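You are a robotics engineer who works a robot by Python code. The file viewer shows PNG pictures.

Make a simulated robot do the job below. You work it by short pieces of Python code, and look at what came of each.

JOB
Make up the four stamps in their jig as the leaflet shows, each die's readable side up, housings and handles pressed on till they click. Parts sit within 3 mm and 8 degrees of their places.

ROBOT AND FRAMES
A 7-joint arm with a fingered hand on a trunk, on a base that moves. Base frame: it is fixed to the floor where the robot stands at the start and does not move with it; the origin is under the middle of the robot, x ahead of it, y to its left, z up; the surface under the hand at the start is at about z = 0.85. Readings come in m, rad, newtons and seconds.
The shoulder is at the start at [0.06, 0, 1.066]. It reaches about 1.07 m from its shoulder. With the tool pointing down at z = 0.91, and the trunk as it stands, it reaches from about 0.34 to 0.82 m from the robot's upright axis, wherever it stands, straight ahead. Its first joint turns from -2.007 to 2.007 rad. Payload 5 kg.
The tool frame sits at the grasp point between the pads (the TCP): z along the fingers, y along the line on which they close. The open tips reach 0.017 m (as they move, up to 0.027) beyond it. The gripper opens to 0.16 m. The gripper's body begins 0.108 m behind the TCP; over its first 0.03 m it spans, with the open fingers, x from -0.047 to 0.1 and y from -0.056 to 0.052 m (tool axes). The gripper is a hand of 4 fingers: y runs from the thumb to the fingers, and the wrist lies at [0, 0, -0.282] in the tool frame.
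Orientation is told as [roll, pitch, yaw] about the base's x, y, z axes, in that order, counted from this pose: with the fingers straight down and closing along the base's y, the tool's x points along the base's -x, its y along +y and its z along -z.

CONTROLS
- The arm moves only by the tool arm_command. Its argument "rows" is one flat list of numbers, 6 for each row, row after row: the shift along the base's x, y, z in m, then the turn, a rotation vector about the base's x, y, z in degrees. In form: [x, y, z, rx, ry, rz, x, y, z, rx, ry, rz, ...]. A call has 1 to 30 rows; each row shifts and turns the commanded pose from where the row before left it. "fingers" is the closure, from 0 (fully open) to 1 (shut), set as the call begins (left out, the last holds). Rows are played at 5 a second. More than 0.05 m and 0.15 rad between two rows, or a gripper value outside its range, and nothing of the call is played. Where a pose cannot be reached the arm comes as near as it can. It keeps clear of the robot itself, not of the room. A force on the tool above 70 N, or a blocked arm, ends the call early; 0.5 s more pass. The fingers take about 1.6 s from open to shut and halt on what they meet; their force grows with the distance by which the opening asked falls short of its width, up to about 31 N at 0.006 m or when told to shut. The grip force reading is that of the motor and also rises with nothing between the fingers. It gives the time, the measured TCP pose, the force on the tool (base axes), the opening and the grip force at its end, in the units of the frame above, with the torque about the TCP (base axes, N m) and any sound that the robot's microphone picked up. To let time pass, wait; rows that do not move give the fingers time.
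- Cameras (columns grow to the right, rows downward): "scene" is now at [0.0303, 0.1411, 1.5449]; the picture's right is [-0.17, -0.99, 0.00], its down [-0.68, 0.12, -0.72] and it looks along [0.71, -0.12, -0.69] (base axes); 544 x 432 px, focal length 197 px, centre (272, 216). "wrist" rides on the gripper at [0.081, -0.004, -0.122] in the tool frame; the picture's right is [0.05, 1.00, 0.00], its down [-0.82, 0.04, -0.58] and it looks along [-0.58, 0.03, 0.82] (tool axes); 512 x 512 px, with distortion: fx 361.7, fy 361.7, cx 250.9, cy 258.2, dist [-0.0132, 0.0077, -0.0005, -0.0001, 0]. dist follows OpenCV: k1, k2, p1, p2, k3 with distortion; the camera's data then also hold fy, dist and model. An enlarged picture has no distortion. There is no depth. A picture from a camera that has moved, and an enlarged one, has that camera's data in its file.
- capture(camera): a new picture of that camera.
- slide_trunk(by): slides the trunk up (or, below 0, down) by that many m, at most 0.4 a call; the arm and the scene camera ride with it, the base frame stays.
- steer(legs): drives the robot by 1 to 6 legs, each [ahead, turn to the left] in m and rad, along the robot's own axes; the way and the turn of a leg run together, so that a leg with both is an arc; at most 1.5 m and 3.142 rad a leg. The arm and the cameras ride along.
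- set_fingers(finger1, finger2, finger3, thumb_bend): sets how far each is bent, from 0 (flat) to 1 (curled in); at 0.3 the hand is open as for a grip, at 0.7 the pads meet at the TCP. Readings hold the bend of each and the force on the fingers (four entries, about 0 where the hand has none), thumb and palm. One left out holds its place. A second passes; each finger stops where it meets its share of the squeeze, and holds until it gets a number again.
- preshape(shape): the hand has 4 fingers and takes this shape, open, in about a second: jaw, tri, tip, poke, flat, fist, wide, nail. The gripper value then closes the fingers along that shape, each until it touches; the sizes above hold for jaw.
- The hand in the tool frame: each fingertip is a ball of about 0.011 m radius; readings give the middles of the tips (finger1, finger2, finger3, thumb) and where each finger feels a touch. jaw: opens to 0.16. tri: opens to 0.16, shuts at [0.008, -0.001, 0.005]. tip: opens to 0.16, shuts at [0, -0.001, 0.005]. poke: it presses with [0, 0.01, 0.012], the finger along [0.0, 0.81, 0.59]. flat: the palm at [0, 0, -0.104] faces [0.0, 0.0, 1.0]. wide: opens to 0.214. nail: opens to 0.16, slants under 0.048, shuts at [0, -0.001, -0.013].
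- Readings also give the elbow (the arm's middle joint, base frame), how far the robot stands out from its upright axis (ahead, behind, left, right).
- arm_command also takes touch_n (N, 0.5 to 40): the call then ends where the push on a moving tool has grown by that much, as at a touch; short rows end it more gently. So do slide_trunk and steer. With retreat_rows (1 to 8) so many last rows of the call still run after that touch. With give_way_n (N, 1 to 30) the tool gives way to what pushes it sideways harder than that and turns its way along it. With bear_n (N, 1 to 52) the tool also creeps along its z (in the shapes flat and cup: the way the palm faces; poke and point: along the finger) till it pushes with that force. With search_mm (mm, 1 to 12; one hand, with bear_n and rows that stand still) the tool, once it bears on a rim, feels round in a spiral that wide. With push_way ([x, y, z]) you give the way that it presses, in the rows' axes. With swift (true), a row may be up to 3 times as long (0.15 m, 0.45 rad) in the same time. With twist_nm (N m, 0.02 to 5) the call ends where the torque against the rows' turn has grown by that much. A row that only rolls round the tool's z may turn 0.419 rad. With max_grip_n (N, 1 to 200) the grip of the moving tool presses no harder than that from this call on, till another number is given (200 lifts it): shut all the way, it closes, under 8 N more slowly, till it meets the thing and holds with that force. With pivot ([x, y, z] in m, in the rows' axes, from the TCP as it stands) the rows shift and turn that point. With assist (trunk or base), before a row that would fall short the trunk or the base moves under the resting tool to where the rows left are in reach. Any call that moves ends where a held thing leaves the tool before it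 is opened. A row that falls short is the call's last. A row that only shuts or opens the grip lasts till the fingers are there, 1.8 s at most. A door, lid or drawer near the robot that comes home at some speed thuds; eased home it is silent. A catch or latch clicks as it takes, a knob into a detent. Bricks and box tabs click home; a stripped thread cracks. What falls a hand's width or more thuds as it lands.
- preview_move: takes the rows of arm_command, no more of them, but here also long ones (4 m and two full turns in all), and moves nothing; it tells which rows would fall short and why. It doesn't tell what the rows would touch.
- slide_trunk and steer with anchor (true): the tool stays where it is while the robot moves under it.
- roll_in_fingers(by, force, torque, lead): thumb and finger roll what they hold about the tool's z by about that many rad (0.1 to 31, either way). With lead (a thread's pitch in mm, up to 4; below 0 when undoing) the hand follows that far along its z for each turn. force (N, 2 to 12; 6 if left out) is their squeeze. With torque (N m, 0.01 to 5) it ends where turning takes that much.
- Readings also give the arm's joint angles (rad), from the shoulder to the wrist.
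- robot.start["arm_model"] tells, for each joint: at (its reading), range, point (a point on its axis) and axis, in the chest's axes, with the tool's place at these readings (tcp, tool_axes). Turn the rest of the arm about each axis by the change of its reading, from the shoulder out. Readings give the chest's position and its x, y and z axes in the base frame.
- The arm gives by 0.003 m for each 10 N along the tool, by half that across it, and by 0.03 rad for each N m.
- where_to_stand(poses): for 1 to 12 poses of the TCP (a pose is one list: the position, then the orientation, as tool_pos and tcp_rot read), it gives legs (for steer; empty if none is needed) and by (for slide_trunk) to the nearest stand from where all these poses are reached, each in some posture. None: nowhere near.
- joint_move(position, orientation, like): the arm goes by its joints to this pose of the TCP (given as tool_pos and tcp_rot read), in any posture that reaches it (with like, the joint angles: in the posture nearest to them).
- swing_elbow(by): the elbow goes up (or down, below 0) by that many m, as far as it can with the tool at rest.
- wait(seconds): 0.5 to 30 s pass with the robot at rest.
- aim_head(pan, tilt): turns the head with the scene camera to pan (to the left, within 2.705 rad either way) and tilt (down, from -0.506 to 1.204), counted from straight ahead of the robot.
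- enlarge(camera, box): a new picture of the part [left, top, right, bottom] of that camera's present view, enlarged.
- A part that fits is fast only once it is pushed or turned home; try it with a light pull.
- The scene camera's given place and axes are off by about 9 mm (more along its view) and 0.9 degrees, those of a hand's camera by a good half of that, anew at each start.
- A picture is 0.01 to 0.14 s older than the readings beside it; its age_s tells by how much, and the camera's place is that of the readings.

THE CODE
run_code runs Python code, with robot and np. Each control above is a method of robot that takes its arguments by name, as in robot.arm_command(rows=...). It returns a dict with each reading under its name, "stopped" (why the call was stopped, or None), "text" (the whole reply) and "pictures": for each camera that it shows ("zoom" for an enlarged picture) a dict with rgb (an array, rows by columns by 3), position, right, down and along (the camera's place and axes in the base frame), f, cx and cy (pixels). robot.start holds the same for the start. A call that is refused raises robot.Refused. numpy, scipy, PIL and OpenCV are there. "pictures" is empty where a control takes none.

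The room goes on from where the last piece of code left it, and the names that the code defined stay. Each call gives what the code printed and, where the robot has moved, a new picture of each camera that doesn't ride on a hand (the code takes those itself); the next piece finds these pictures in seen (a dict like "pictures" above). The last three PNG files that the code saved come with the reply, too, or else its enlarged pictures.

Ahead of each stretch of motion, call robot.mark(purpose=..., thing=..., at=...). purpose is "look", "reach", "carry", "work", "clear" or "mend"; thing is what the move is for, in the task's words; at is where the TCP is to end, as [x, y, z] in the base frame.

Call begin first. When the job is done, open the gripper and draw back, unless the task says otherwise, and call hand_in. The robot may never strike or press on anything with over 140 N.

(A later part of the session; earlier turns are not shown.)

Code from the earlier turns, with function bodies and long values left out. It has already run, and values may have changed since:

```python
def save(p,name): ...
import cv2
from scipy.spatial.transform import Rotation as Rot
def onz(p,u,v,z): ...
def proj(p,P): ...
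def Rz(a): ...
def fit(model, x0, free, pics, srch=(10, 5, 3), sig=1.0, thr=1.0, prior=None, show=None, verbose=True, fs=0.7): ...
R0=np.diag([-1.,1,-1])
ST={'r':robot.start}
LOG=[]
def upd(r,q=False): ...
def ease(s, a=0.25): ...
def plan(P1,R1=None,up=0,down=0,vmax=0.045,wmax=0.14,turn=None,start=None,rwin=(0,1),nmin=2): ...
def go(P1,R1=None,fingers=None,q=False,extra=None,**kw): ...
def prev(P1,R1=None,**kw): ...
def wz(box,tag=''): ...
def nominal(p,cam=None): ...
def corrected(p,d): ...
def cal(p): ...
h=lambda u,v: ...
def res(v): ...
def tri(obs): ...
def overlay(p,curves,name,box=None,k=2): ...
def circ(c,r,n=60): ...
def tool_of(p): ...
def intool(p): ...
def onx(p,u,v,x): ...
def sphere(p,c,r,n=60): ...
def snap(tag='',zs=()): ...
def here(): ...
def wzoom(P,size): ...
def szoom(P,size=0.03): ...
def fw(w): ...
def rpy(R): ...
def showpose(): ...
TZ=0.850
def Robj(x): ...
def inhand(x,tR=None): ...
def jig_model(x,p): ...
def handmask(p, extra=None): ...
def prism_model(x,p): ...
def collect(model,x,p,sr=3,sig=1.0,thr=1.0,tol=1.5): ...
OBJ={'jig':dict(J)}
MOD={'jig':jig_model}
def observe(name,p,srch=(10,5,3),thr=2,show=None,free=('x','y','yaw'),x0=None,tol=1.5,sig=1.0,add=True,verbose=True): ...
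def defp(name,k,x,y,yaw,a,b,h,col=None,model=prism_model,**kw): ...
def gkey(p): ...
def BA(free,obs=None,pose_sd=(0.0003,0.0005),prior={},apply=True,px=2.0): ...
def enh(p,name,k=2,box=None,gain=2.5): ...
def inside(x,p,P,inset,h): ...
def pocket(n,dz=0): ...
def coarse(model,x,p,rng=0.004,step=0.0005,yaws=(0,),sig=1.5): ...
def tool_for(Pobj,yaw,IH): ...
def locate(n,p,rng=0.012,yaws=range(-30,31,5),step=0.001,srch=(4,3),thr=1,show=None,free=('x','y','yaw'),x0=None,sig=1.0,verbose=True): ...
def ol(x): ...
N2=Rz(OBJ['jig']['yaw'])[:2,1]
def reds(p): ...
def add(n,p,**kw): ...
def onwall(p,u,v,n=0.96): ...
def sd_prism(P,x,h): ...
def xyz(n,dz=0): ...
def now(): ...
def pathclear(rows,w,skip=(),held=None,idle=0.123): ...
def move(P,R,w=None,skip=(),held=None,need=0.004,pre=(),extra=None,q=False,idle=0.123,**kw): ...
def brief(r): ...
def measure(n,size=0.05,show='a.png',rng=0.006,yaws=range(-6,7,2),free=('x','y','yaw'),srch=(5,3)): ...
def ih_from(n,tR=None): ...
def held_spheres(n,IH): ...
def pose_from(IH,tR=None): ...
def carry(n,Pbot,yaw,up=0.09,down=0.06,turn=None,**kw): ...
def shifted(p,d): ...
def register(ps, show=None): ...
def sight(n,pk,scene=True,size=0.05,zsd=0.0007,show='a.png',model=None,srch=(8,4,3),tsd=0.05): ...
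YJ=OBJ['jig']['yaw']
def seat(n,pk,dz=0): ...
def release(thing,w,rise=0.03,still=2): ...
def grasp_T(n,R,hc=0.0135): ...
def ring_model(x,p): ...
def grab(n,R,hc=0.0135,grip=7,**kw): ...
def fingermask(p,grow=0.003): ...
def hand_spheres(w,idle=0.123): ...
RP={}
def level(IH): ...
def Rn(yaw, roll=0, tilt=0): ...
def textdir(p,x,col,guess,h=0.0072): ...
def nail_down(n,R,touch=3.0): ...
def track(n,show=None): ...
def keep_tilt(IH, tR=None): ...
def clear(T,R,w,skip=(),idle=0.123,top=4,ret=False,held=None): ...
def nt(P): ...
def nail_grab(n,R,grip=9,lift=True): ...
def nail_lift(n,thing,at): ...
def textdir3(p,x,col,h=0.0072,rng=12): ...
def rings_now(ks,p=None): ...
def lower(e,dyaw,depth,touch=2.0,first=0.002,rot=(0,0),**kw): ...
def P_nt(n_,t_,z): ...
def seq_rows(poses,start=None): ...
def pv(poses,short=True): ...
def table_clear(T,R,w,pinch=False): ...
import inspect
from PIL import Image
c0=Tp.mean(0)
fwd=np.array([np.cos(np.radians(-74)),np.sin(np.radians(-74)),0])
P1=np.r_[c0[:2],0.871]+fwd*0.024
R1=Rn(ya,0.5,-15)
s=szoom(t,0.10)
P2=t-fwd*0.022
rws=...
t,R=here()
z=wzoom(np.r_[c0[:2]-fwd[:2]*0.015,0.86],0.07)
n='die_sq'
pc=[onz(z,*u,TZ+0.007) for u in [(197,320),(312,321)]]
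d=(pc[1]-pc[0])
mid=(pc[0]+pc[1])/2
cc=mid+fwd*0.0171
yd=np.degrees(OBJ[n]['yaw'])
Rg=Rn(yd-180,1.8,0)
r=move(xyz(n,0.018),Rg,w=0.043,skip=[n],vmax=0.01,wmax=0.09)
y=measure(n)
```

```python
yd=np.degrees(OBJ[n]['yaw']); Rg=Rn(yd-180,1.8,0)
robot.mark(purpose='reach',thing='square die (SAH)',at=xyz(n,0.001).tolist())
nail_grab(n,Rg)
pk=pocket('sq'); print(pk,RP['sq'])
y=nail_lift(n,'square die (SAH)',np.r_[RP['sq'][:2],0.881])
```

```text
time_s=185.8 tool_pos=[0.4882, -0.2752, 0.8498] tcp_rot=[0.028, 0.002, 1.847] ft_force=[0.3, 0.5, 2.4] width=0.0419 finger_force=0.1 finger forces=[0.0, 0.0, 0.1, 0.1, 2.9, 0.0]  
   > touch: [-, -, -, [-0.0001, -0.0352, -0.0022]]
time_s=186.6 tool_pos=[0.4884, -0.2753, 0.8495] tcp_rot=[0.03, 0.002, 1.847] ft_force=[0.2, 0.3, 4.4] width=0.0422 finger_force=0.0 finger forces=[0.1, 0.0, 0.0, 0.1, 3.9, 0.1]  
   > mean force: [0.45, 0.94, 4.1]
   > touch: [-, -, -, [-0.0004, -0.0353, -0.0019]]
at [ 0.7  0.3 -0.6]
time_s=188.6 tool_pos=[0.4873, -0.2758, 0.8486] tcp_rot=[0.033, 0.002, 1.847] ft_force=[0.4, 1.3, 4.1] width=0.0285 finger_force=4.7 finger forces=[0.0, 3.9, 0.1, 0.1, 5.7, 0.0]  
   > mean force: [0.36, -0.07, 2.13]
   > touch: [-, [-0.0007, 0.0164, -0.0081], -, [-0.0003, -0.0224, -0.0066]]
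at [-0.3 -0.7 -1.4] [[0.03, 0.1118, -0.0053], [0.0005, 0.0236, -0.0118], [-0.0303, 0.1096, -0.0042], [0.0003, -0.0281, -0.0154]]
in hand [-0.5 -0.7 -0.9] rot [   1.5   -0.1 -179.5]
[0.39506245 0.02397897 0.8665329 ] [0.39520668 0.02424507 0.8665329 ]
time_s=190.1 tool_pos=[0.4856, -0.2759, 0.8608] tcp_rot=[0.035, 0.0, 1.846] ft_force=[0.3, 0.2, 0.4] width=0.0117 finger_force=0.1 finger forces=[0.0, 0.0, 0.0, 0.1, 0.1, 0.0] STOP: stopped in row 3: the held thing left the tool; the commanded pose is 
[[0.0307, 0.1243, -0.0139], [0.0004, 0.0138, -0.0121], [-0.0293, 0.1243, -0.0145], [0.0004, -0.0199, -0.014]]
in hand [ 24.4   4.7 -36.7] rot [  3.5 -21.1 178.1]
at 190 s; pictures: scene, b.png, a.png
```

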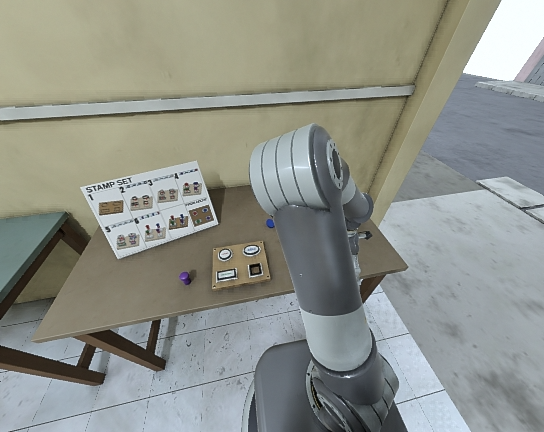

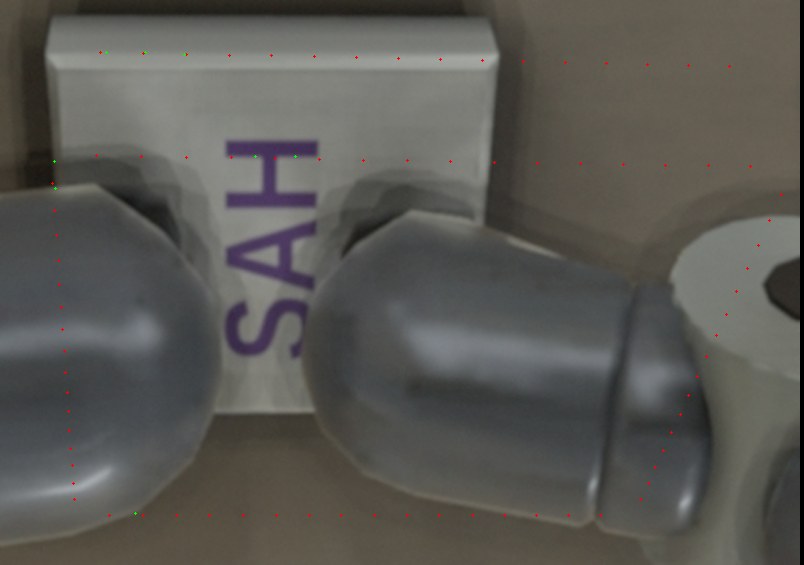

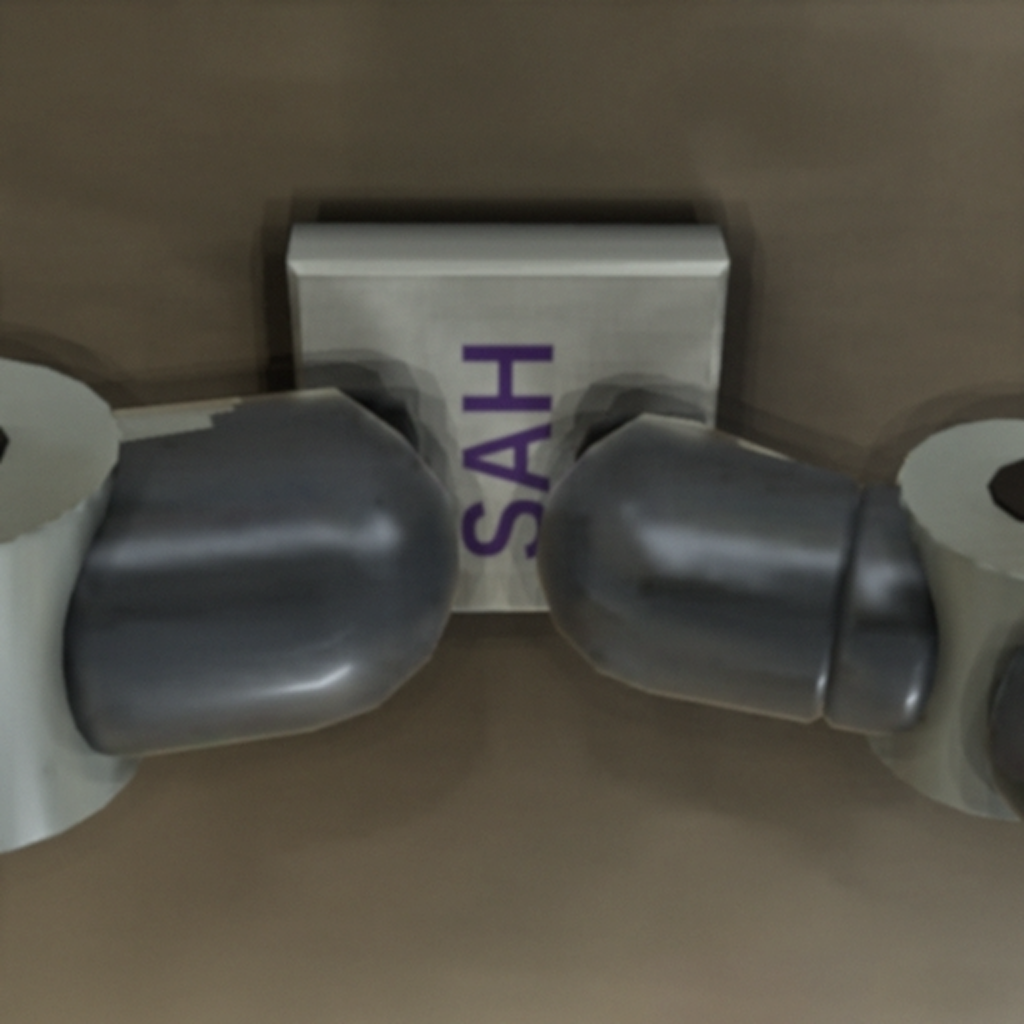

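```python
for i,l in enumerate(LOG):
    if l.get('shape')=='nail' and l['time_s']>60:
        tc=l.get('touch') or [None]*4
        print(i,l['time_s'],'z',round(l['tool_pos'][2]-TZ,4),'rot',l['tcp_rot'],'w',l['width'],'F',l['ft_force'][2],l['finger forces'],'f2',l['fingertips'][1][1:],'th',l['fingertips'][3][1:],'T',tc[1],tc[3],(l['stopped'] or '')[:25])
```

```text
T None None 
49 101.8 z 0.0001 rot [0.04, 0.0, -2.363] w 0.0478 F 1.1 [0.1, 0.0, 0.0, 0.0, 1.3, 0.0] f2 [0.0337, -0.0129] th [-0.0359, -0.0143] T None [0.0004, -0.0364, -0.0012] stopped in row 6: the for
50 103.3 z -0.0004 rot [0.035, 0.004, -2.356] w 0.0478 F 4.6 [0.0, 0.1, 0.0, 0.0, 4.4, 0.0] f2 [0.0337, -0.0129] th [-0.0359, -0.0143] T None [0.0, -0.0358, -0.0017] 
51 105.2 z -0.0013 rot [0.043, 0.001, -2.357] w 0.0332 F 4.6 [0.9, 2.8, 1.2, 0.1, 4.5, 0.0] f2 [0.0251, -0.0113] th [-0.0308, -0.0141] T [0.0016, 0.0179, -0.0067] [-0.0004, -0.0232, -0.0072] 
52 106.1 z 0.0095 rot [0.039, 0.001, -2.356] w 0.0328 F -0.4 [0.0, 2.8, 0.1, 0.0, 2.8, 0.0] f2 [0.0251, -0.0113] th [-0.0293, -0.0146] T [0.0027, 0.017, -0.0047] [-0.0015, -0.0214, -0.0079] 
53 107.6 z 0.0092 rot [0.039, 0.001, -2.356] w 0.0328 F -0.1 [0.0, 2.9, 0.0, 0.0, 2.6, 0.0] f2 [0.0251, -0.0113] th [-0.0293, -0.0146] T [0.0022, 0.0172, -0.004] [-0.0019, -0.0213, -0.0083] 
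54 109.1 z 0.0092 rot [0.039, 0.001, -2.356] w 0.0328 F -0.5 [0.0, 2.8, 0.0, 0.1, 2.6, 0.0] f2 [0.0251, -0.0113] th [-0.0293, -0.0146] T [0.0023, 0.0182, -0.0041] [-0.0018, -0.0205, -0.0086] 
55 112.8 z 0.0377 rot [0.04, 0.002, -1.334] w 0.0298 F 0.2 [0.0, 7.5, 0.0, 0.0, 7.2, 0.1] f2 [0.0243, -0.0107] th [-0.0293, -0.014] T [0.002, 0.019, -0.0021] [-0.0006, -0.0211, -0.0041] 
56 114.2 z 0.0311 rot [0.037, 0.001, -1.324] w 0.0298 F 1.5 [0.1, 7.5, 0.1, 0.0, 8.3, 0.0] f2 [0.0243, -0.0107] th [-0.0293, -0.014] T [0.0015, 0.0186, -0.0025] [-0.0018, -0.0214, -0.0059] stopped in row 5: the for
57 114.8 z 0.0315 rot [0.037, 0.001, -1.324] w 0.0297 F -0.2 [0.1, 7.4, 0.0, 0.0, 7.3, 0.0] f2 [0.0243, -0.0107] th [-0.0293, -0.014] T [0.0026, 0.0181, -0.0025] [-0.0013, -0.02, -0.0043] 
58 116.1 z 0.0315 rot [0.037, 0.001, -1.324] w 0.0486 F -0.3 [0.0, 0.0, 0.0, 0.1, 0.0, 0.0] f2 [0.0342, -0.0116] th [-0.0372, -0.0127] T None None 
59 121.0 z 0.0225 rot [0.042, -0.003, 2.429] w 0.0486 F 0.2 [0.0, 0.0, 0.0, 0.0, 0.0, 0.0] f2 [0.0346, -0.0114] th [-0.036, -0.0146] T None None 
60 122.2 z 0.1156 rot [0.0, 0.0, 2.123] w 0.0486 F 0.5 [0.1, 0.0, 0.0, 0.0, 0.0, 0.1] f2 [0.0346, -0.0114] th [-0.036, -0.0146] T None None 
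61 123.8 z 0.0125 rot [0.033, -0.004, 2.418] w 0.0428 F -0.6 [0.0, 0.1, 0.0, 0.0, 0.1, 0.0] f2 [0.0319, -0.0124] th [-0.035, -0.0141] T None None 
62 126.1 z 0.0008 rot [0.031, -0.002, 2.418] w 0.0429 F 1.9 [0.0, 0.0, 0.0, 0.0, 2.5, 0.0] f2 [0.0319, -0.0124] th [-0.035, -0.0141] T None [0.0005, -0.0351, -0.0017] stopped in row 8: the for
63 126.8 z 0.0006 rot [0.029, -0.001, 2.418] w 0.0431 F 4.0 [0.1, 0.1, 0.0, 0.0, 4.0, 0.0] f2 [0.0319, -0.0124] th [-0.0341, -0.0141] T None [0.0, -0.0346, -0.002] 
64 128.6 z -0.0016 rot [0.041, 0.007, 2.42] w 0.0298 F 2.4 [1.3, 2.9, 1.1, 0.0, 4.2, 0.0] f2 [0.0238, -0.0116] th [-0.0287, -0.0137] T [-0.0001, 0.0169, -0.007] [0.0, -0.0201, -0.0078] 
65 129.7 z 0.0108 rot [0.033, 0.006, 2.419] w 0.0275 F 0.2 [0.0, 6.2, 0.1, 0.1, 5.9, 0.1] f2 [0.0238, -0.0116] th [-0.0279, -0.0138] T [-0.0001, 0.0168, -0.0032] [0.0, -0.0172, -0.0066] 
66 134.9 z 0.0369 rot [0.029, 0.003, -1.19] w 0.0268 F 0.2 [0.0, 7.7, 0.0, 0.0, 7.2, 0.0] f2 [0.0241, -0.0103] th [-0.0279, -0.0138] T [0.0005, 0.0185, -0.0019] [0.001, -0.0196, -0.0059] 
67 136.0 z 0.0317 rot [0.029, 0.004, -1.191] w 0.0268 F -0.4 [0.0, 7.7, 0.1, 0.1, 7.1, 0.1] f2 [0.0241, -0.0103] th [-0.0279, -0.0138] T [0.0003, 0.0168, -0.0023] [0.0006, -0.0188, -0.005] 
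68 137.8 z 0.0318 rot [0.029, 0.004, -1.191] w 0.0424 F 0.3 [0.1, 0.1, 0.0, 0.1, 0.0, 0.0] f2 [0.033, -0.0108] th [-0.0347, -0.0138] T None None 
69 140.5 z 0.0161 rot [0.041, -0.002, -2.168] w 0.0332 F 1.3 [0.1, 0.1, 0.1, 0.0, 0.0, 0.1] f2 [0.0269, -0.0117] th [-0.0306, -0.0127] T None None 
70 142.8 z -0.0016 rot [0.023, 0.006, -2.167] w 0.0334 F 1.3 [0.0, 0.0, 0.0, 0.0, 1.3, 0.1] f2 [0.0269, -0.0117] th [-0.0306, -0.0127] T None [0.0003, -0.0292, -0.0018] stopped in row 9: the for
71 143.5 z -0.0018 rot [0.021, 0.006, -2.164] w 0.034 F 5.0 [0.0, 0.1, 0.0, 0.0, 4.5, 0.0] f2 [0.0269, -0.0117] th [-0.0306, -0.0127] T None [0.0005, -0.03, -0.0022] 
72 145.5 z -0.0007 rot [0.033, 0.006, -2.166] w 0.0176 F 3.2 [1.5, 3.2, 1.8, 0.0, 3.6, 0.0] f2 [0.0172, -0.0119] th [-0.0243, -0.0141] T [0.0, 0.0088, -0.0087] [-0.0001, -0.0144, -0.008] 
73 146.5 z 0.0121 rot [0.025, 0.005, -2.166] w 0.0175 F -0.1 [0.0, 3.3, 0.0, 0.0, 3.1, 0.0] f2 [0.0172, -0.0119] th [-0.0243, -0.0141] T [0.0002, 0.0091, -0.0078] [-0.0002, -0.015, -0.0084] 
74 150.2 z 0.0408 rot [0.084, -0.008, -1.219] w 0.0168 F 0.3 [0.0, 3.4, 0.0, 0.1, 3.1, 0.0] f2 [0.0182, -0.0113] th [-0.023, -0.0141] T [-0.0003, 0.0095, -0.0079] [0.0, -0.0132, -0.0076] 
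75 151.7 z 0.0318 rot [0.041, 0.007, -1.209] w 0.0154 F 0.2 [0.1, 4.0, 0.0, 0.1, 3.9, 0.0] f2 [0.0175, -0.0107] th [-0.023, -0.0141] T [0.0009, 0.0101, -0.0062] [-0.0003, -0.0139, -0.0079] 
76 152.1 z 0.0308 rot [0.041, 0.007, -1.209] w 0.0154 F -0.4 [0.0, 4.1, 0.0, 0.1, 3.9, 0.0] f2 [0.0175, -0.0107] th [-0.023, -0.0141] T [-0.0004, 0.0097, -0.0075] [-0.0001, -0.0134, -0.0085] 
77 153.6 z 0.0308 rot [0.041, 0.007, -1.209] w 0.0425 F 0.1 [0.0, 0.0, 0.1, 0.0, 0.0, 0.1] f2 [0.033, -0.0124] th [-0.035, -0.0141] T None None 
78 155.0 z 0.0861 rot [0.041, 0.01, -1.208] w 0.0424 F 0.1 [0.0, 0.0, 0.1, 0.0, 0.0, 0.0] f2 [0.033, -0.0124] th [-0.035, -0.0141] T None None 
79 156.2 z 0.0857 rot [0.042, 0.007, -1.211] w 0.0424 F 0.6 [0.0, 0.0, 0.0, 0.1, 0.0, 0.0] f2 [0.033, -0.0124] th [-0.035, -0.0141] T None None 
80 162.4 z 0.0243 rot [0.003, -0.697, 1.855] w 0.0424 F -0.3 [0.0, 0.0, 0.0, 0.1, 0.0, 0.0] f2 [0.033, -0.0124] th [-0.035, -0.0141] T None None 
81 163.3 z 0.0087 rot [0.003, -0.695, 1.846] w 0.0424 F -1.1 [0.0, 0.0, 0.0, 0.0, 0.1, 0.0] f2 [0.033, -0.0124] th [-0.035, -0.0141] T None None 
82 165.1 z 0.0034 rot [0.001, -0.695, 1.848] w 0.0428 F 2.0 [0.0, 0.0, 0.0, 0.0, 1.9, 0.0] f2 [0.033, -0.0124] th [-0.035, -0.0141] T None [0.0076, -0.0262, -0.0019] stopped in row 6: the for
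83 167.2 z 0.004 rot [0.003, -0.695, 1.848] w 0.0259 F 2.5 [0.0, 4.5, 0.1, 0.0, 4.8, 0.1] f2 [0.0222, -0.0123] th [-0.0267, -0.0137] T [0.0029, 0.0151, -0.0065] [0.0053, -0.0197, -0.0056] 
84 168.1 z 0.0155 rot [0.003, -0.693, 1.846] w 0.0253 F -0.2 [0.1, 3.8, 0.1, 0.0, 3.9, 0.0] f2 [0.0222, -0.0123] th [-0.0267, -0.0137] T [0.0036, 0.0153, -0.0051] [0.0022, -0.0191, -0.0046] 
85 173.0 z 0.0208 rot [0.002, 0.942, 1.839] w 0.0245 F -0.1 [0.0, 2.9, 0.1, 0.1, 3.4, 0.0] f2 [0.0223, -0.0105] th [-0.0267, -0.0137] T [0.0044, 0.0159, -0.0054] [0.003, -0.018, -0.0027] 
86 174.8 z 0.0149 rot [0.023, 1.148, 1.859] w 0.0245 F 1.1 [0.0, 4.7, 1.8, 0.0, 4.6, 0.0] f2 [0.0225, -0.013] th [-0.0269, -0.0136] T [0.0025, 0.0158, -0.003] [0.0035, -0.0177, -0.0021] stopped in row 6: the for
87 176.7 z 0.0143 rot [0.016, 1.148, 1.85] w 0.0469 F 0.6 [0.0, 0.1, 0.0, 0.0, 0.1, 0.0] f2 [0.0325, -0.0109] th [-0.0365, -0.0146] T None None 
88 179.5 z 0.0201 rot [0.007, 0.262, 1.835] w 0.0469 F -0.7 [0.0, 0.1, 0.0, 0.1, 0.1, 0.0] f2 [0.0325, -0.0109] th [-0.0365, -0.0146] T None None 
89 182.4 z 0.0219 rot [0.007, 0.264, 1.835] w 0.0102 F -0.3 [0.0, 0.0, 0.1, 0.0, 0.1, 0.0] f2 [0.015, -0.0118] th [-0.0184, -0.0141] T None None 
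90 183.9 z 0.0166 rot [0.03, 0.003, 1.847] w 0.0421 F 0.1 [0.0, 0.1, 0.1, 0.0, 0.0, 0.0] f2 [0.032, -0.0117] th [-0.0356, -0.0141] T None None 
91 185.8 z -0.0002 rot [0.028, 0.002, 1.847] w 0.0419 F 2.4 [0.0, 0.0, 0.1, 0.1, 2.9, 0.0] f2 [0.032, -0.0117] th [-0.034, -0.0138] T None [-0.0001, -0.0352, -0.0022] 
92 186.6 z -0.0005 rot [0.03, 0.002, 1.847] w 0.0422 F 4.4 [0.1, 0.0, 0.0, 0.1, 3.9, 0.1] f2 [0.032, -0.0117] th [-0.034, -0.0138] T None [-0.0004, -0.0353, -0.0019] 
93 188.6 z -0.0014 rot [0.033, 0.002, 1.847] w 0.0285 F 4.1 [0.0, 3.9, 0.1, 0.1, 5.7, 0.0] f2 [0.0236, -0.0118] th [-0.0281, -0.0154] T [-0.0007, 0.0164, -0.0081] [-0.0003, -0.0224, -0.0066] 
94 190.1 z 0.0108 rot [0.035, 0.0, 1.846] w 0.0117 F 0.4 [0.0, 0.0, 0.0, 0.1, 0.1, 0.0] f2 [0.0138, -0.0121] th [-0.0199, -0.014] T None None stopped in row 3: the hel
at 190 s; pictures: none, as the robot has not moved
```

```python
Rg=Rn(yd-180,0.2,0)
robot.mark(purpose='mend',thing='square die (SAH), pinching it anew',at=xyz(n,0.012).tolist())
t,R=now(); rv=np.degrees(Rot.from_matrix(Rg@R.T).as_rotvec()); e=xyz(n,0.013)-t
r=upd(robot.arm_command(rows=[float(v) for v in [*(e/2),*(rv/2)]*2+[0]*6],fingers=fw(0.043)))
y=measure(n); print(np.degrees(y['yaw']))
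```

```text
time_s=191.1 tool_pos=[0.4873, -0.2762, 0.8633] tcp_rot=[0.003, 0.004, 1.847] ft_force=[0.5, -0.8, 0.3] width=0.0458 finger_force=0.1 finger forces=[0.1, 0.0, 0.1, 0.0, 0.0, 0.0]  
die_sq {'x': 0.487, 'y': -0.2759, 'yaw': -1.2732} n 80 med 0.5 inl 0.82
  shift mm [-0.2  0.6] deg 1.3
-72.94844591704786
at 191 s; pictures: scene, a.png
```

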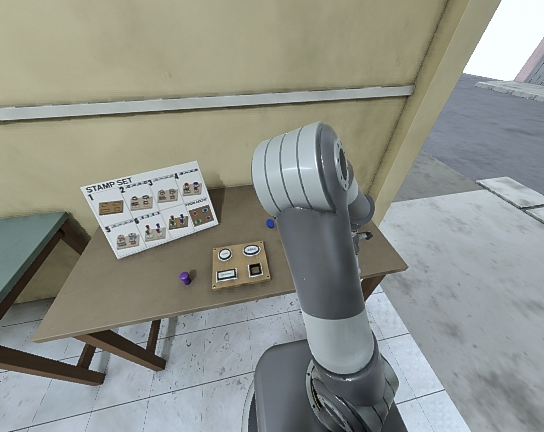

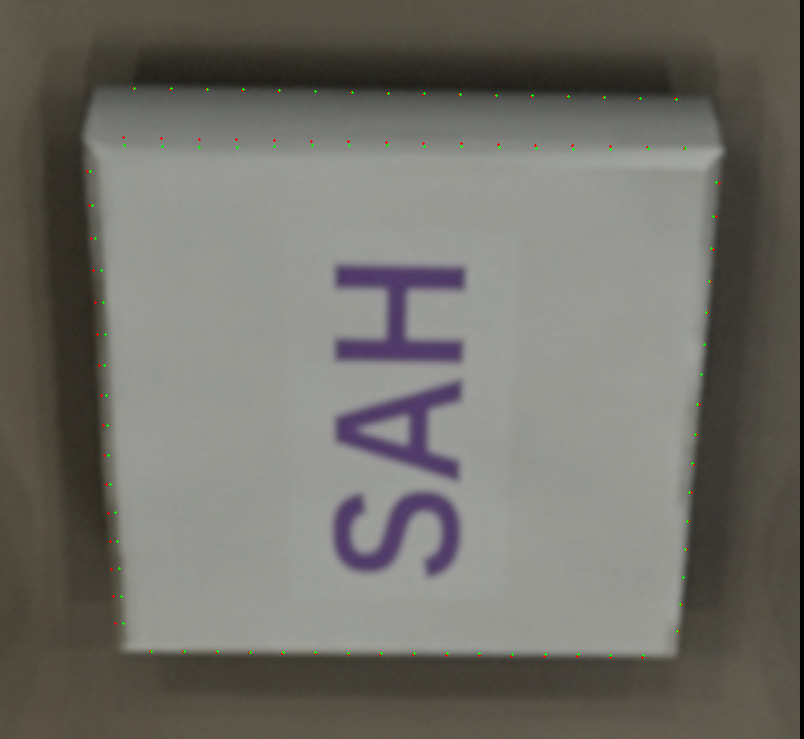

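```python
yd=np.degrees(OBJ[n]['yaw']); Rg=Rn(yd-180,0.2,0)
robot.mark(purpose='reach',thing='square die (SAH)',at=xyz(n,0.001).tolist())
nail_grab(n,Rg)
ft=ST['r']['fingertips']; print('centre gap less width',round(ft[1][1]-ft[3][1]-0.0342,4))
enh(ST['z'],'a.png',gain=1.3)
```

```text
time_s=193.1 tool_pos=[0.4889, -0.2737, 0.8492] tcp_rot=[0.003, -0.004, 1.866] ft_force=[-0.2, -0.2, 0.3] width=0.0365 finger_force=9.0 finger forces=[0.0, 0.1, 0.0, 0.0, 0.0, 0.0] STOP: stopped in row 7: the force on the tool changed by as much as was aske
time_s=193.9 tool_pos=[0.4891, -0.2737, 0.8487] tcp_rot=[0.003, -0.002, 1.866] ft_force=[0.8, -0.6, 5.5] width=0.0414 finger_force=0.0 finger forces=[0.0, 2.9, 0.1, 0.1, 3.1, 0.1]  
   > mean force: [0.06, 0.03, 2.71]
   > touch: [-, [0.0018, 0.0246, -0.0021], -, [0.0008, -0.0332, -0.0022]]
at [ 1.3  0.5 -1.3]
time_s=195.4 tool_pos=[0.488, -0.2747, 0.8472] tcp_rot=[0.003, -0.004, 1.866] ft_force=[-0.4, -0.2, 0.6] width=0.029 finger_force=4.9 finger forces=[0.0, 3.2, 0.0, 0.1, 3.5, 0.0]  
   > mean force: [-0.34, 0.03, 2.85]
   > touch: [-, [-0.0006, 0.0162, -0.0084], -, [0.0001, -0.0188, -0.0079]]
at [ 0.2 -0.  -2.4] [[0.0301, 0.1119, -0.0066], [0.0, 0.0242, -0.0123], [-0.0301, 0.1158, -0.0061], [0.0006, -0.0282, -0.0137]]
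in hand [ 0.2 -0.3 -1.3] rot [  -0.5   -0.5 -179.5]
centre gap less width 0.0182
at 195 s; pictures: scene, a.png
```

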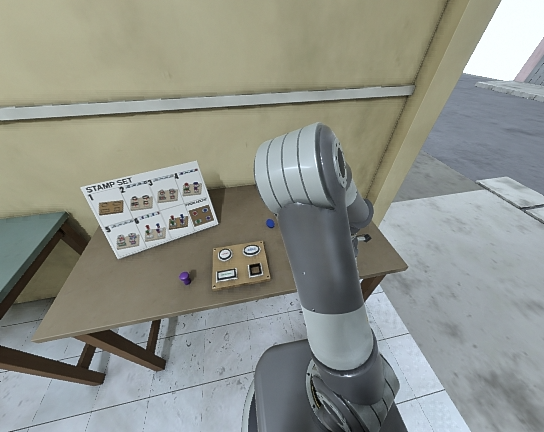

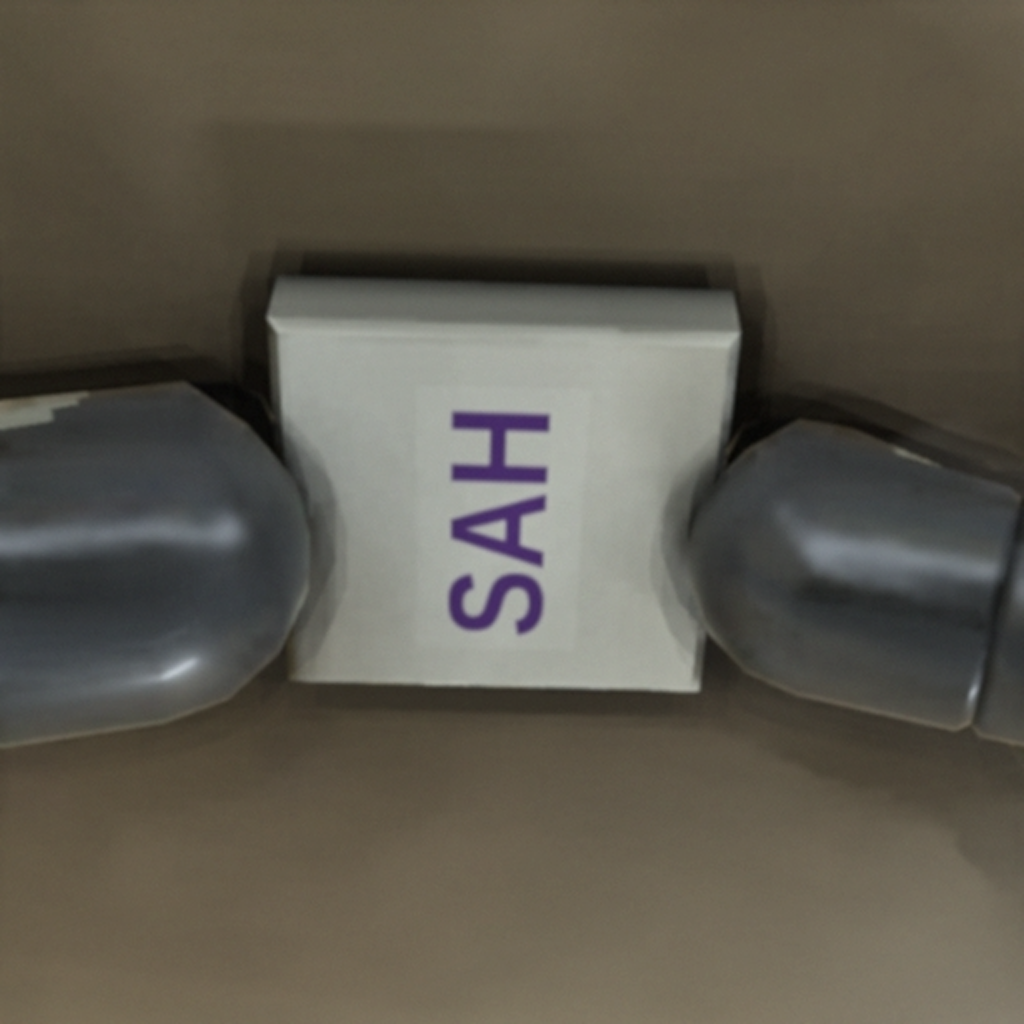

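```python
robot.mark(purpose='carry',thing='square die (SAH)',at=[float(RP['sq'][0]),float(RP['sq'][1]),0.881])
r=upd(robot.arm_command(rows=[0,0,0.001,0,0,0, 0,0,0.002,0,0,0, 0,0,0.003,0,0,0, 0,0,0.004,0,0,0, 0,0,0.004,0,0,0])); print(r['fingertips'])
y=track(n,'b.png'); enh(ST['z'],'a.png',gain=1.3)
```

```text
time_s=196.8 tool_pos=[0.4878, -0.2737, 0.8631] tcp_rot=[0.001, -0.006, 1.867] ft_force=[0.0, -0.5, 1.3] width=0.0285 finger_force=5.2 finger forces=[0.0, 3.3, 0.0, 0.0, 3.1, 0.0]  
   > touch: [-, [-0.0007, 0.016, -0.0095], -, [-0.0004, -0.018, -0.0073]]
[[0.0303, 0.1088, -0.003], [0.0, 0.0242, -0.0123], [-0.03, 0.1097, -0.0048], [0.0006, -0.0282, -0.0137]]
in hand [ 0.9  1.2 -2.1] rot [  -8.8   -2.  -173.2]
at 197 s; pictures: scene, b.png, a.png
```

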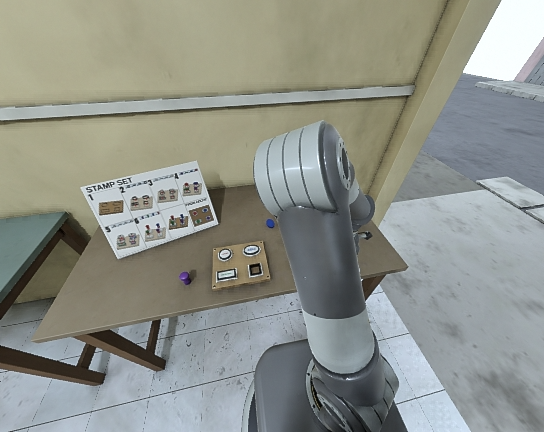

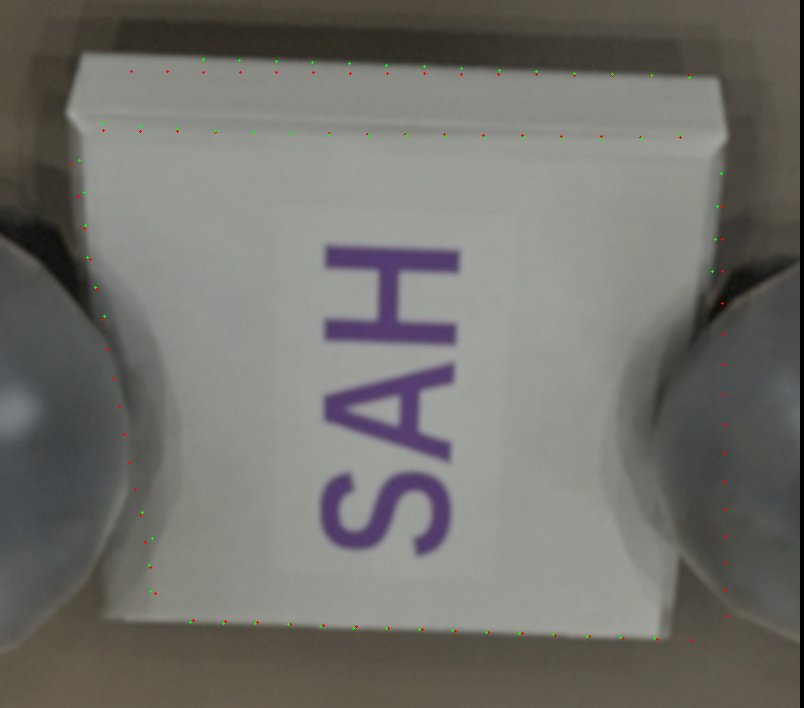

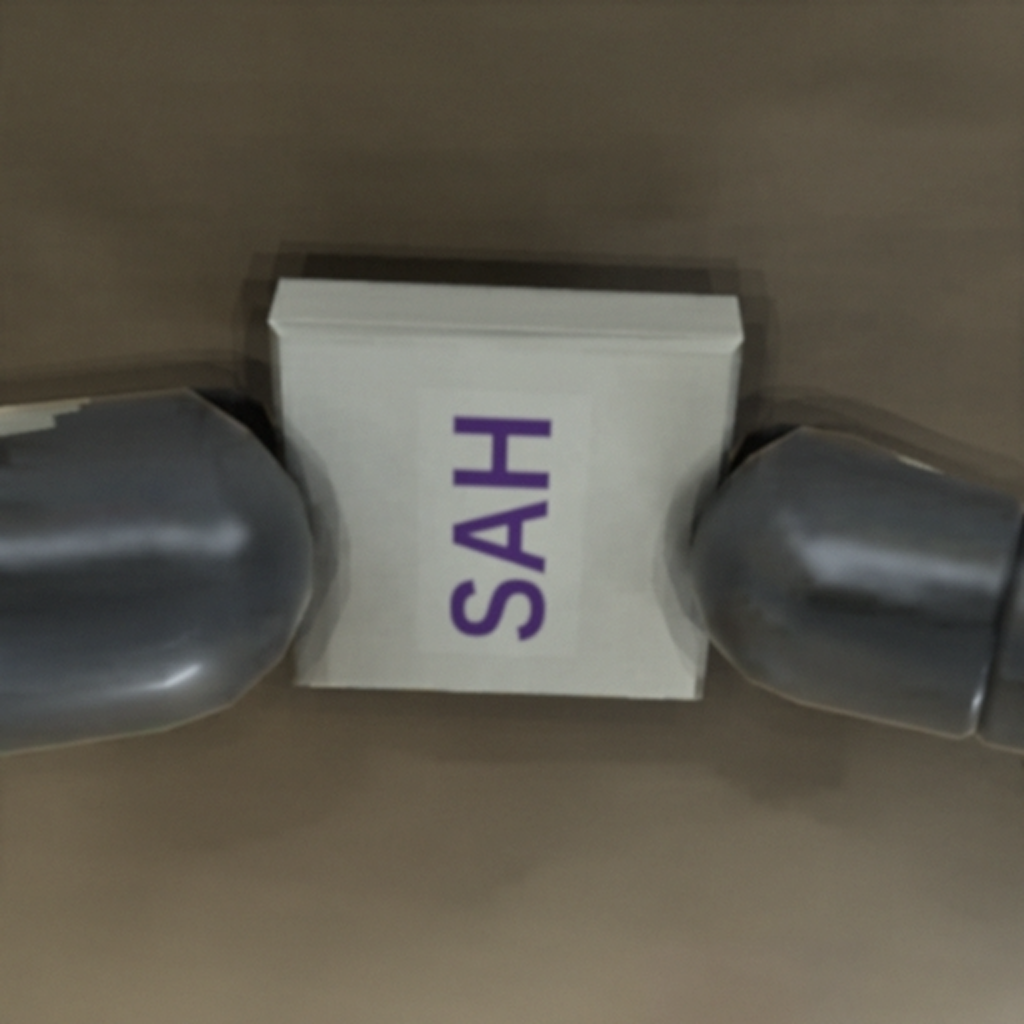

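```python
ST['IH']=(np.array([0.0002,-0.0003,-0.0012]),R0.T@Rot.from_euler('xyz',[-0.5,-0.5,-179.5],degrees=True).as_matrix())
x0=dict(OBJ[n],**pose_from(ST['IH'],here())); y=fit(MOD[n],x0,['x','y','z','rx','ry','yaw'],[ST['z']],srch=(5,3),thr=1,show=None,verbose=False,prior={'z':(x0['z'],0.0002),'rx':(x0['rx'],0.01),'ry':(x0['ry'],0.01)}); ST['IH']=inhand(y)
IH=ST['IH']; pk=RP['sq']
T,R=tool_for(pk+[0,0,0.020],YJ,IH); print(T,rpy(R))
r=move(T,R,skip=[n],held=held_spheres(n,IH),up=0.035,down=0.012,vmax=0.028,need=0.002,rwin=(0.1,0.9))
print(r['fingertips'])
e,dyaw,y=sight(n,pk,tsd=0.03)
```

```text
in hand [ 0.4 -0.3 -1.2] rot [  -1.4   -0.1 -179.5]
[0.39482829 0.02456431 0.8853405 ] [-0.02390006 -0.00219534  1.93065367]
14 rows, path clear: ring_sq 6, jig 19, ring_oval 24
time_s=200.1 tool_pos=[0.3936, 0.0226, 0.8832] tcp_rot=[-0.016, -0.002, 1.933] ft_force=[-1.1, -0.9, 0.2] width=0.0285 finger_force=5.2 finger forces=[0.0, 3.2, 0.0, 0.0, 2.9, 0.1]  
   > touch: [-, [-0.0005, 0.0155, -0.0095], -, [-0.0002, -0.0183, -0.0081]]
[[0.0303, 0.1088, -0.003], [0.0, 0.0242, -0.0123], [-0.03, 0.1097, -0.0048], [0.0006, -0.0282, -0.0137]]
register mm [-0.6  1.4 -0.5] n 274 med 0.51 | read-cam [ 0.2 -0.2 -1. ]
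{'x': 0.3934, 'y': 0.0243, 'z': 0.8849, 'rx': -0.0461, 'ry': 0.005, 'yaw': -1.1781} n 57 med 0.35 inl 0.72
{'x': 0.3939, 'y': 0.023, 'z': 0.8867, 'rx': -0.0697, 'ry': 0.0081, 'yaw': -1.1676} n 73 med 0.41 inl 0.9
in hand [ 1.5 -0.6 -3. ] rot [  -2.9   -3.4 -177.6]
to go mm [1.3 1.3] yaw -2.0 tilt [-4.   0.5] bottom over floor 20.2
at 200 s; pictures: scene, a.png
```

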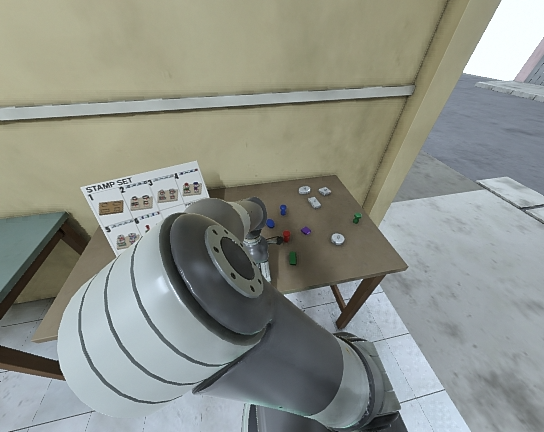

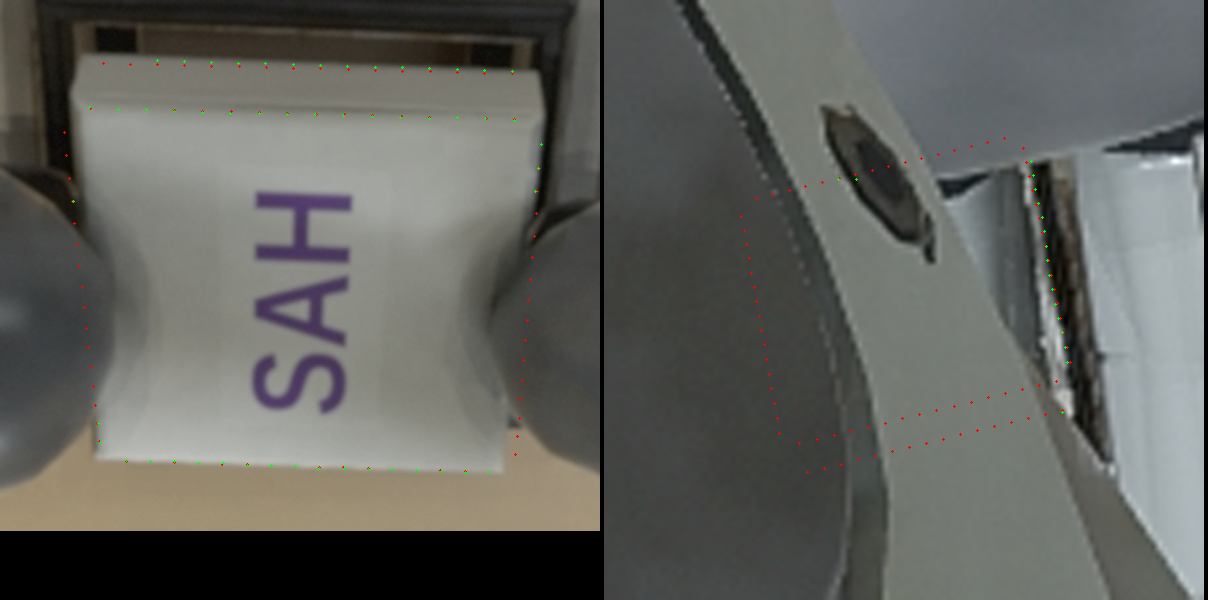

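```python
ST['IH']=IH
e,dyaw,y=sight(n,pk,scene=False,tsd=0.02,zsd=0.0004,srch=(5,3))
zq=ST['pics'][0]; enh(zq,'b.png',gain=1.5)
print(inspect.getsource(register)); print(OBJ['ring_sq'])
```

```text
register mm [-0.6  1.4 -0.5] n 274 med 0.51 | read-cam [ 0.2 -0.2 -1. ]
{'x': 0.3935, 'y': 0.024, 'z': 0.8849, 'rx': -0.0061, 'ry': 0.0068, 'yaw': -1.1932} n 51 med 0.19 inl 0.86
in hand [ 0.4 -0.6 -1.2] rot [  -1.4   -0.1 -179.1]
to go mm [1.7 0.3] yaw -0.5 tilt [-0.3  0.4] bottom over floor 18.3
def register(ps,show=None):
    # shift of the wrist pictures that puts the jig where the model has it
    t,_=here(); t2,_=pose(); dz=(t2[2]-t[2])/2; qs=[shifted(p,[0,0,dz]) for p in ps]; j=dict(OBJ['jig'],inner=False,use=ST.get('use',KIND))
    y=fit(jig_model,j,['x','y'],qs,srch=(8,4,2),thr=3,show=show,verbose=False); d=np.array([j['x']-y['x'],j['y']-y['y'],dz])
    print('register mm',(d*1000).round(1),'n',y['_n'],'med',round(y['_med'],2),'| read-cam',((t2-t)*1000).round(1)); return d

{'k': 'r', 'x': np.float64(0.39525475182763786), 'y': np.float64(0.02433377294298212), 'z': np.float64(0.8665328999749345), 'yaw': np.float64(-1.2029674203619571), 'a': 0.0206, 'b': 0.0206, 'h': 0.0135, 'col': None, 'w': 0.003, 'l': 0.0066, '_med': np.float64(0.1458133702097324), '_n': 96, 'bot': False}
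at 200 s; pictures: a.png, b.png
```

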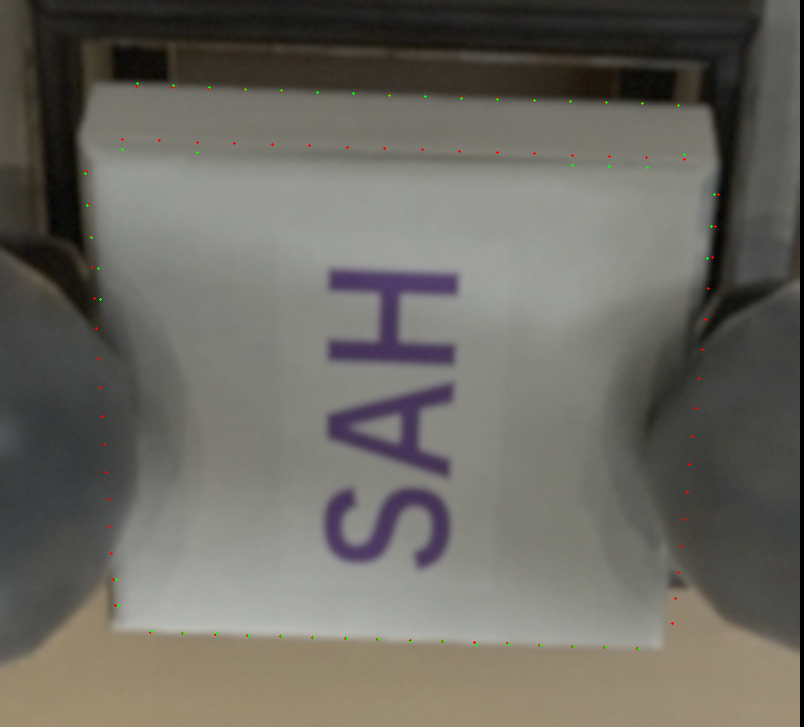

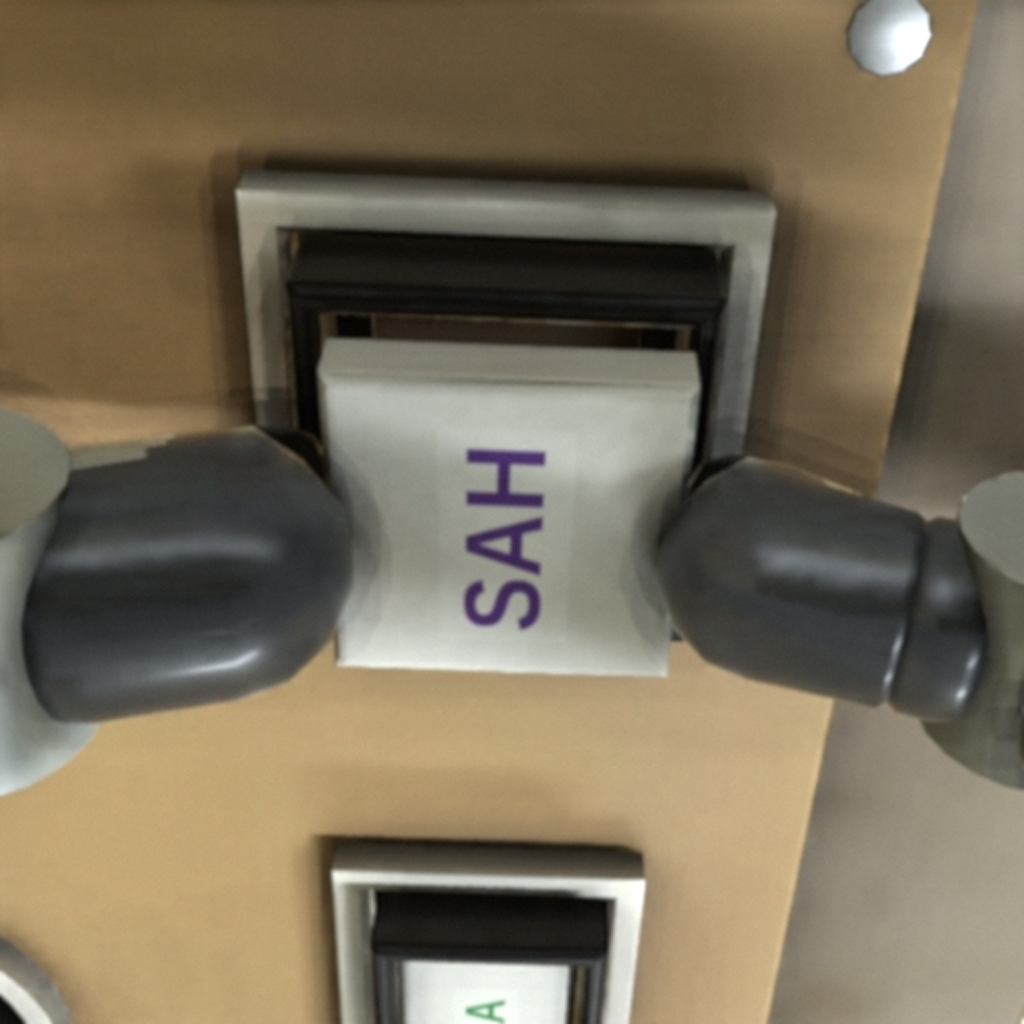

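```python
im=np.ascontiguousarray(cv2.resize(np.clip(zq['rgb']*1.5,0,255).astype(np.uint8),None,fx=2,fy=2))
def sqpts(c,a,b,z,yaw=YJ): return np.array([[c[0],c[1],0]+Rz(yaw)@np.array([sx*a,sy*b,0])+[0,0,z] for sx,sy in ((1,1),(1,-1),(-1,-1),(-1,1))])
for a_,z_,col in ((0.0206,0.880,(255,0,0)),(0.0176,0.880,(0,255,0))):
    cv2.polylines(im,[np.int32(proj(zq,sqpts(pk,a_,a_,z_))*2+0.5)],True,col,1)
for z_ in (y['z'],y['z']+0.007):
    cv2.polylines(im,[np.int32(proj(zq,sqpts([y['x'],y['y']],0.0171,0.0171,z_,y['yaw']))*2+0.5)],True,(0,0,255),1)
Image.fromarray(im).save('a.png')
```

```text
at 200 s; pictures: a.png
```

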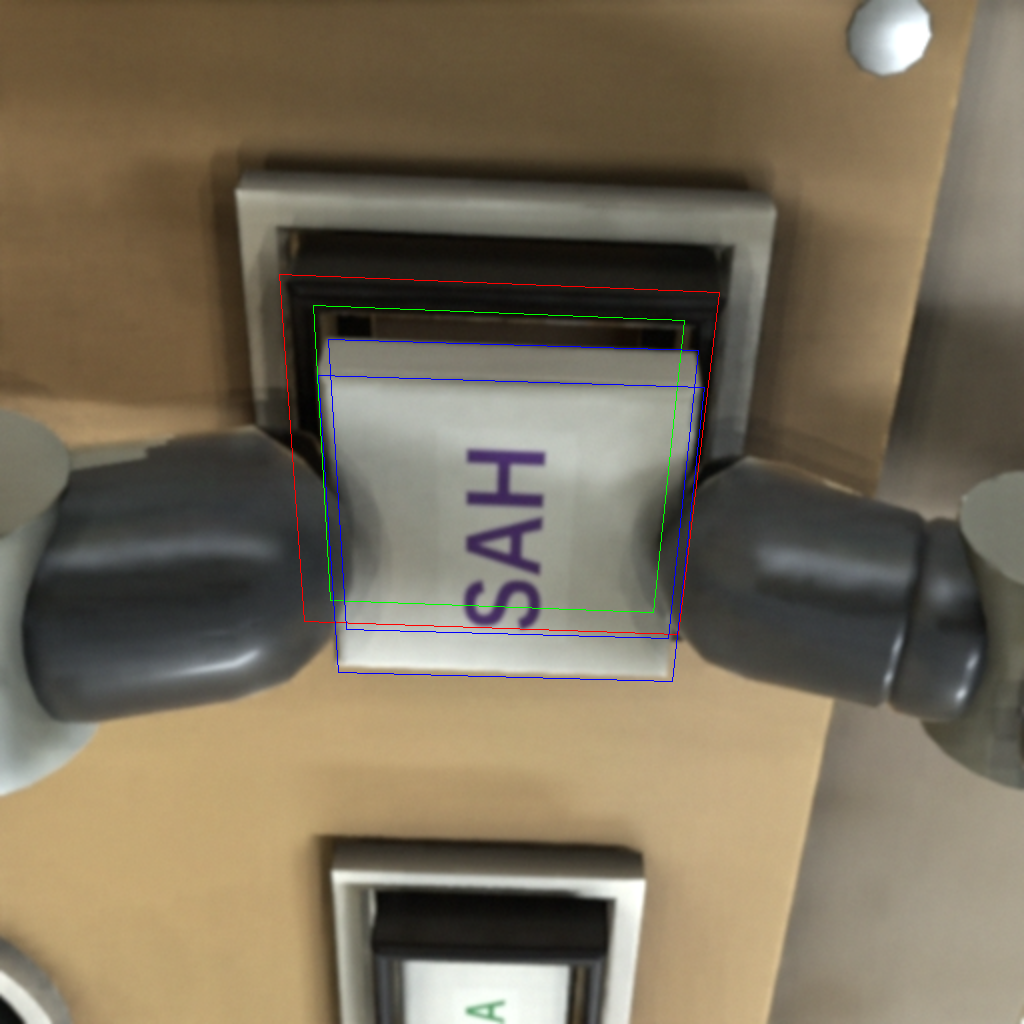

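```python
r=lower(0.0007*N2,0.0,0.0042)
e,dyaw,y=sight(n,pk,scene=False,tsd=0.02,zsd=0.0004,srch=(5,3))
zq=ST['pics'][0]
def showfit(zq,y,pk,a,b,ai,bi,name='b.png',zr=0.880,h=0.007):
    im=np.ascontiguousarray(cv2.resize(np.clip(zq['rgb']*1.5,0,255).astype(np.uint8),None,fx=2,fy=2,interpolation=cv2.INTER_CUBIC))
    Image.fromarray(im).save(name)
enh(zq,'b.png',gain=1.6)
```

```text
time_s=201.0 tool_pos=[0.3952, 0.025, 0.8798] tcp_rot=[-0.016, -0.002, 1.933] ft_force=[-0.6, 0.0, 0.3] width=0.0285 finger_force=4.5 finger forces=[0.0, 3.2, 0.1, 0.0, 2.9, 0.0]  
   > touch: [-, [0.0004, 0.0158, -0.0093], -, [-0.0001, -0.0179, -0.0084]]
part at {'x': 0.3961, 'y': 0.0248, 'z': 0.8814, 'yaw': -1.1928, 'rx': -0.0025, 'ry': 0.0065}
register mm [-1.5 -0.3 -0.5] n 263 med 0.41 | read-cam [-0.4 -0.  -0.9]
{'x': 0.3948, 'y': 0.0247, 'z': 0.8814, 'rx': -0.0076, 'ry': 0.0065, 'yaw': -1.1956} n 58 med 0.26 inl 0.71
in hand [ 0.4 -0.7 -1.2] rot [  -1.5   -0.4 -179.3]
to go mm [ 0.4 -0.4] yaw -0.4 tilt [-0.4  0.4] bottom over floor 14.9
at 201 s; pictures: scene, a.png, b.png
```

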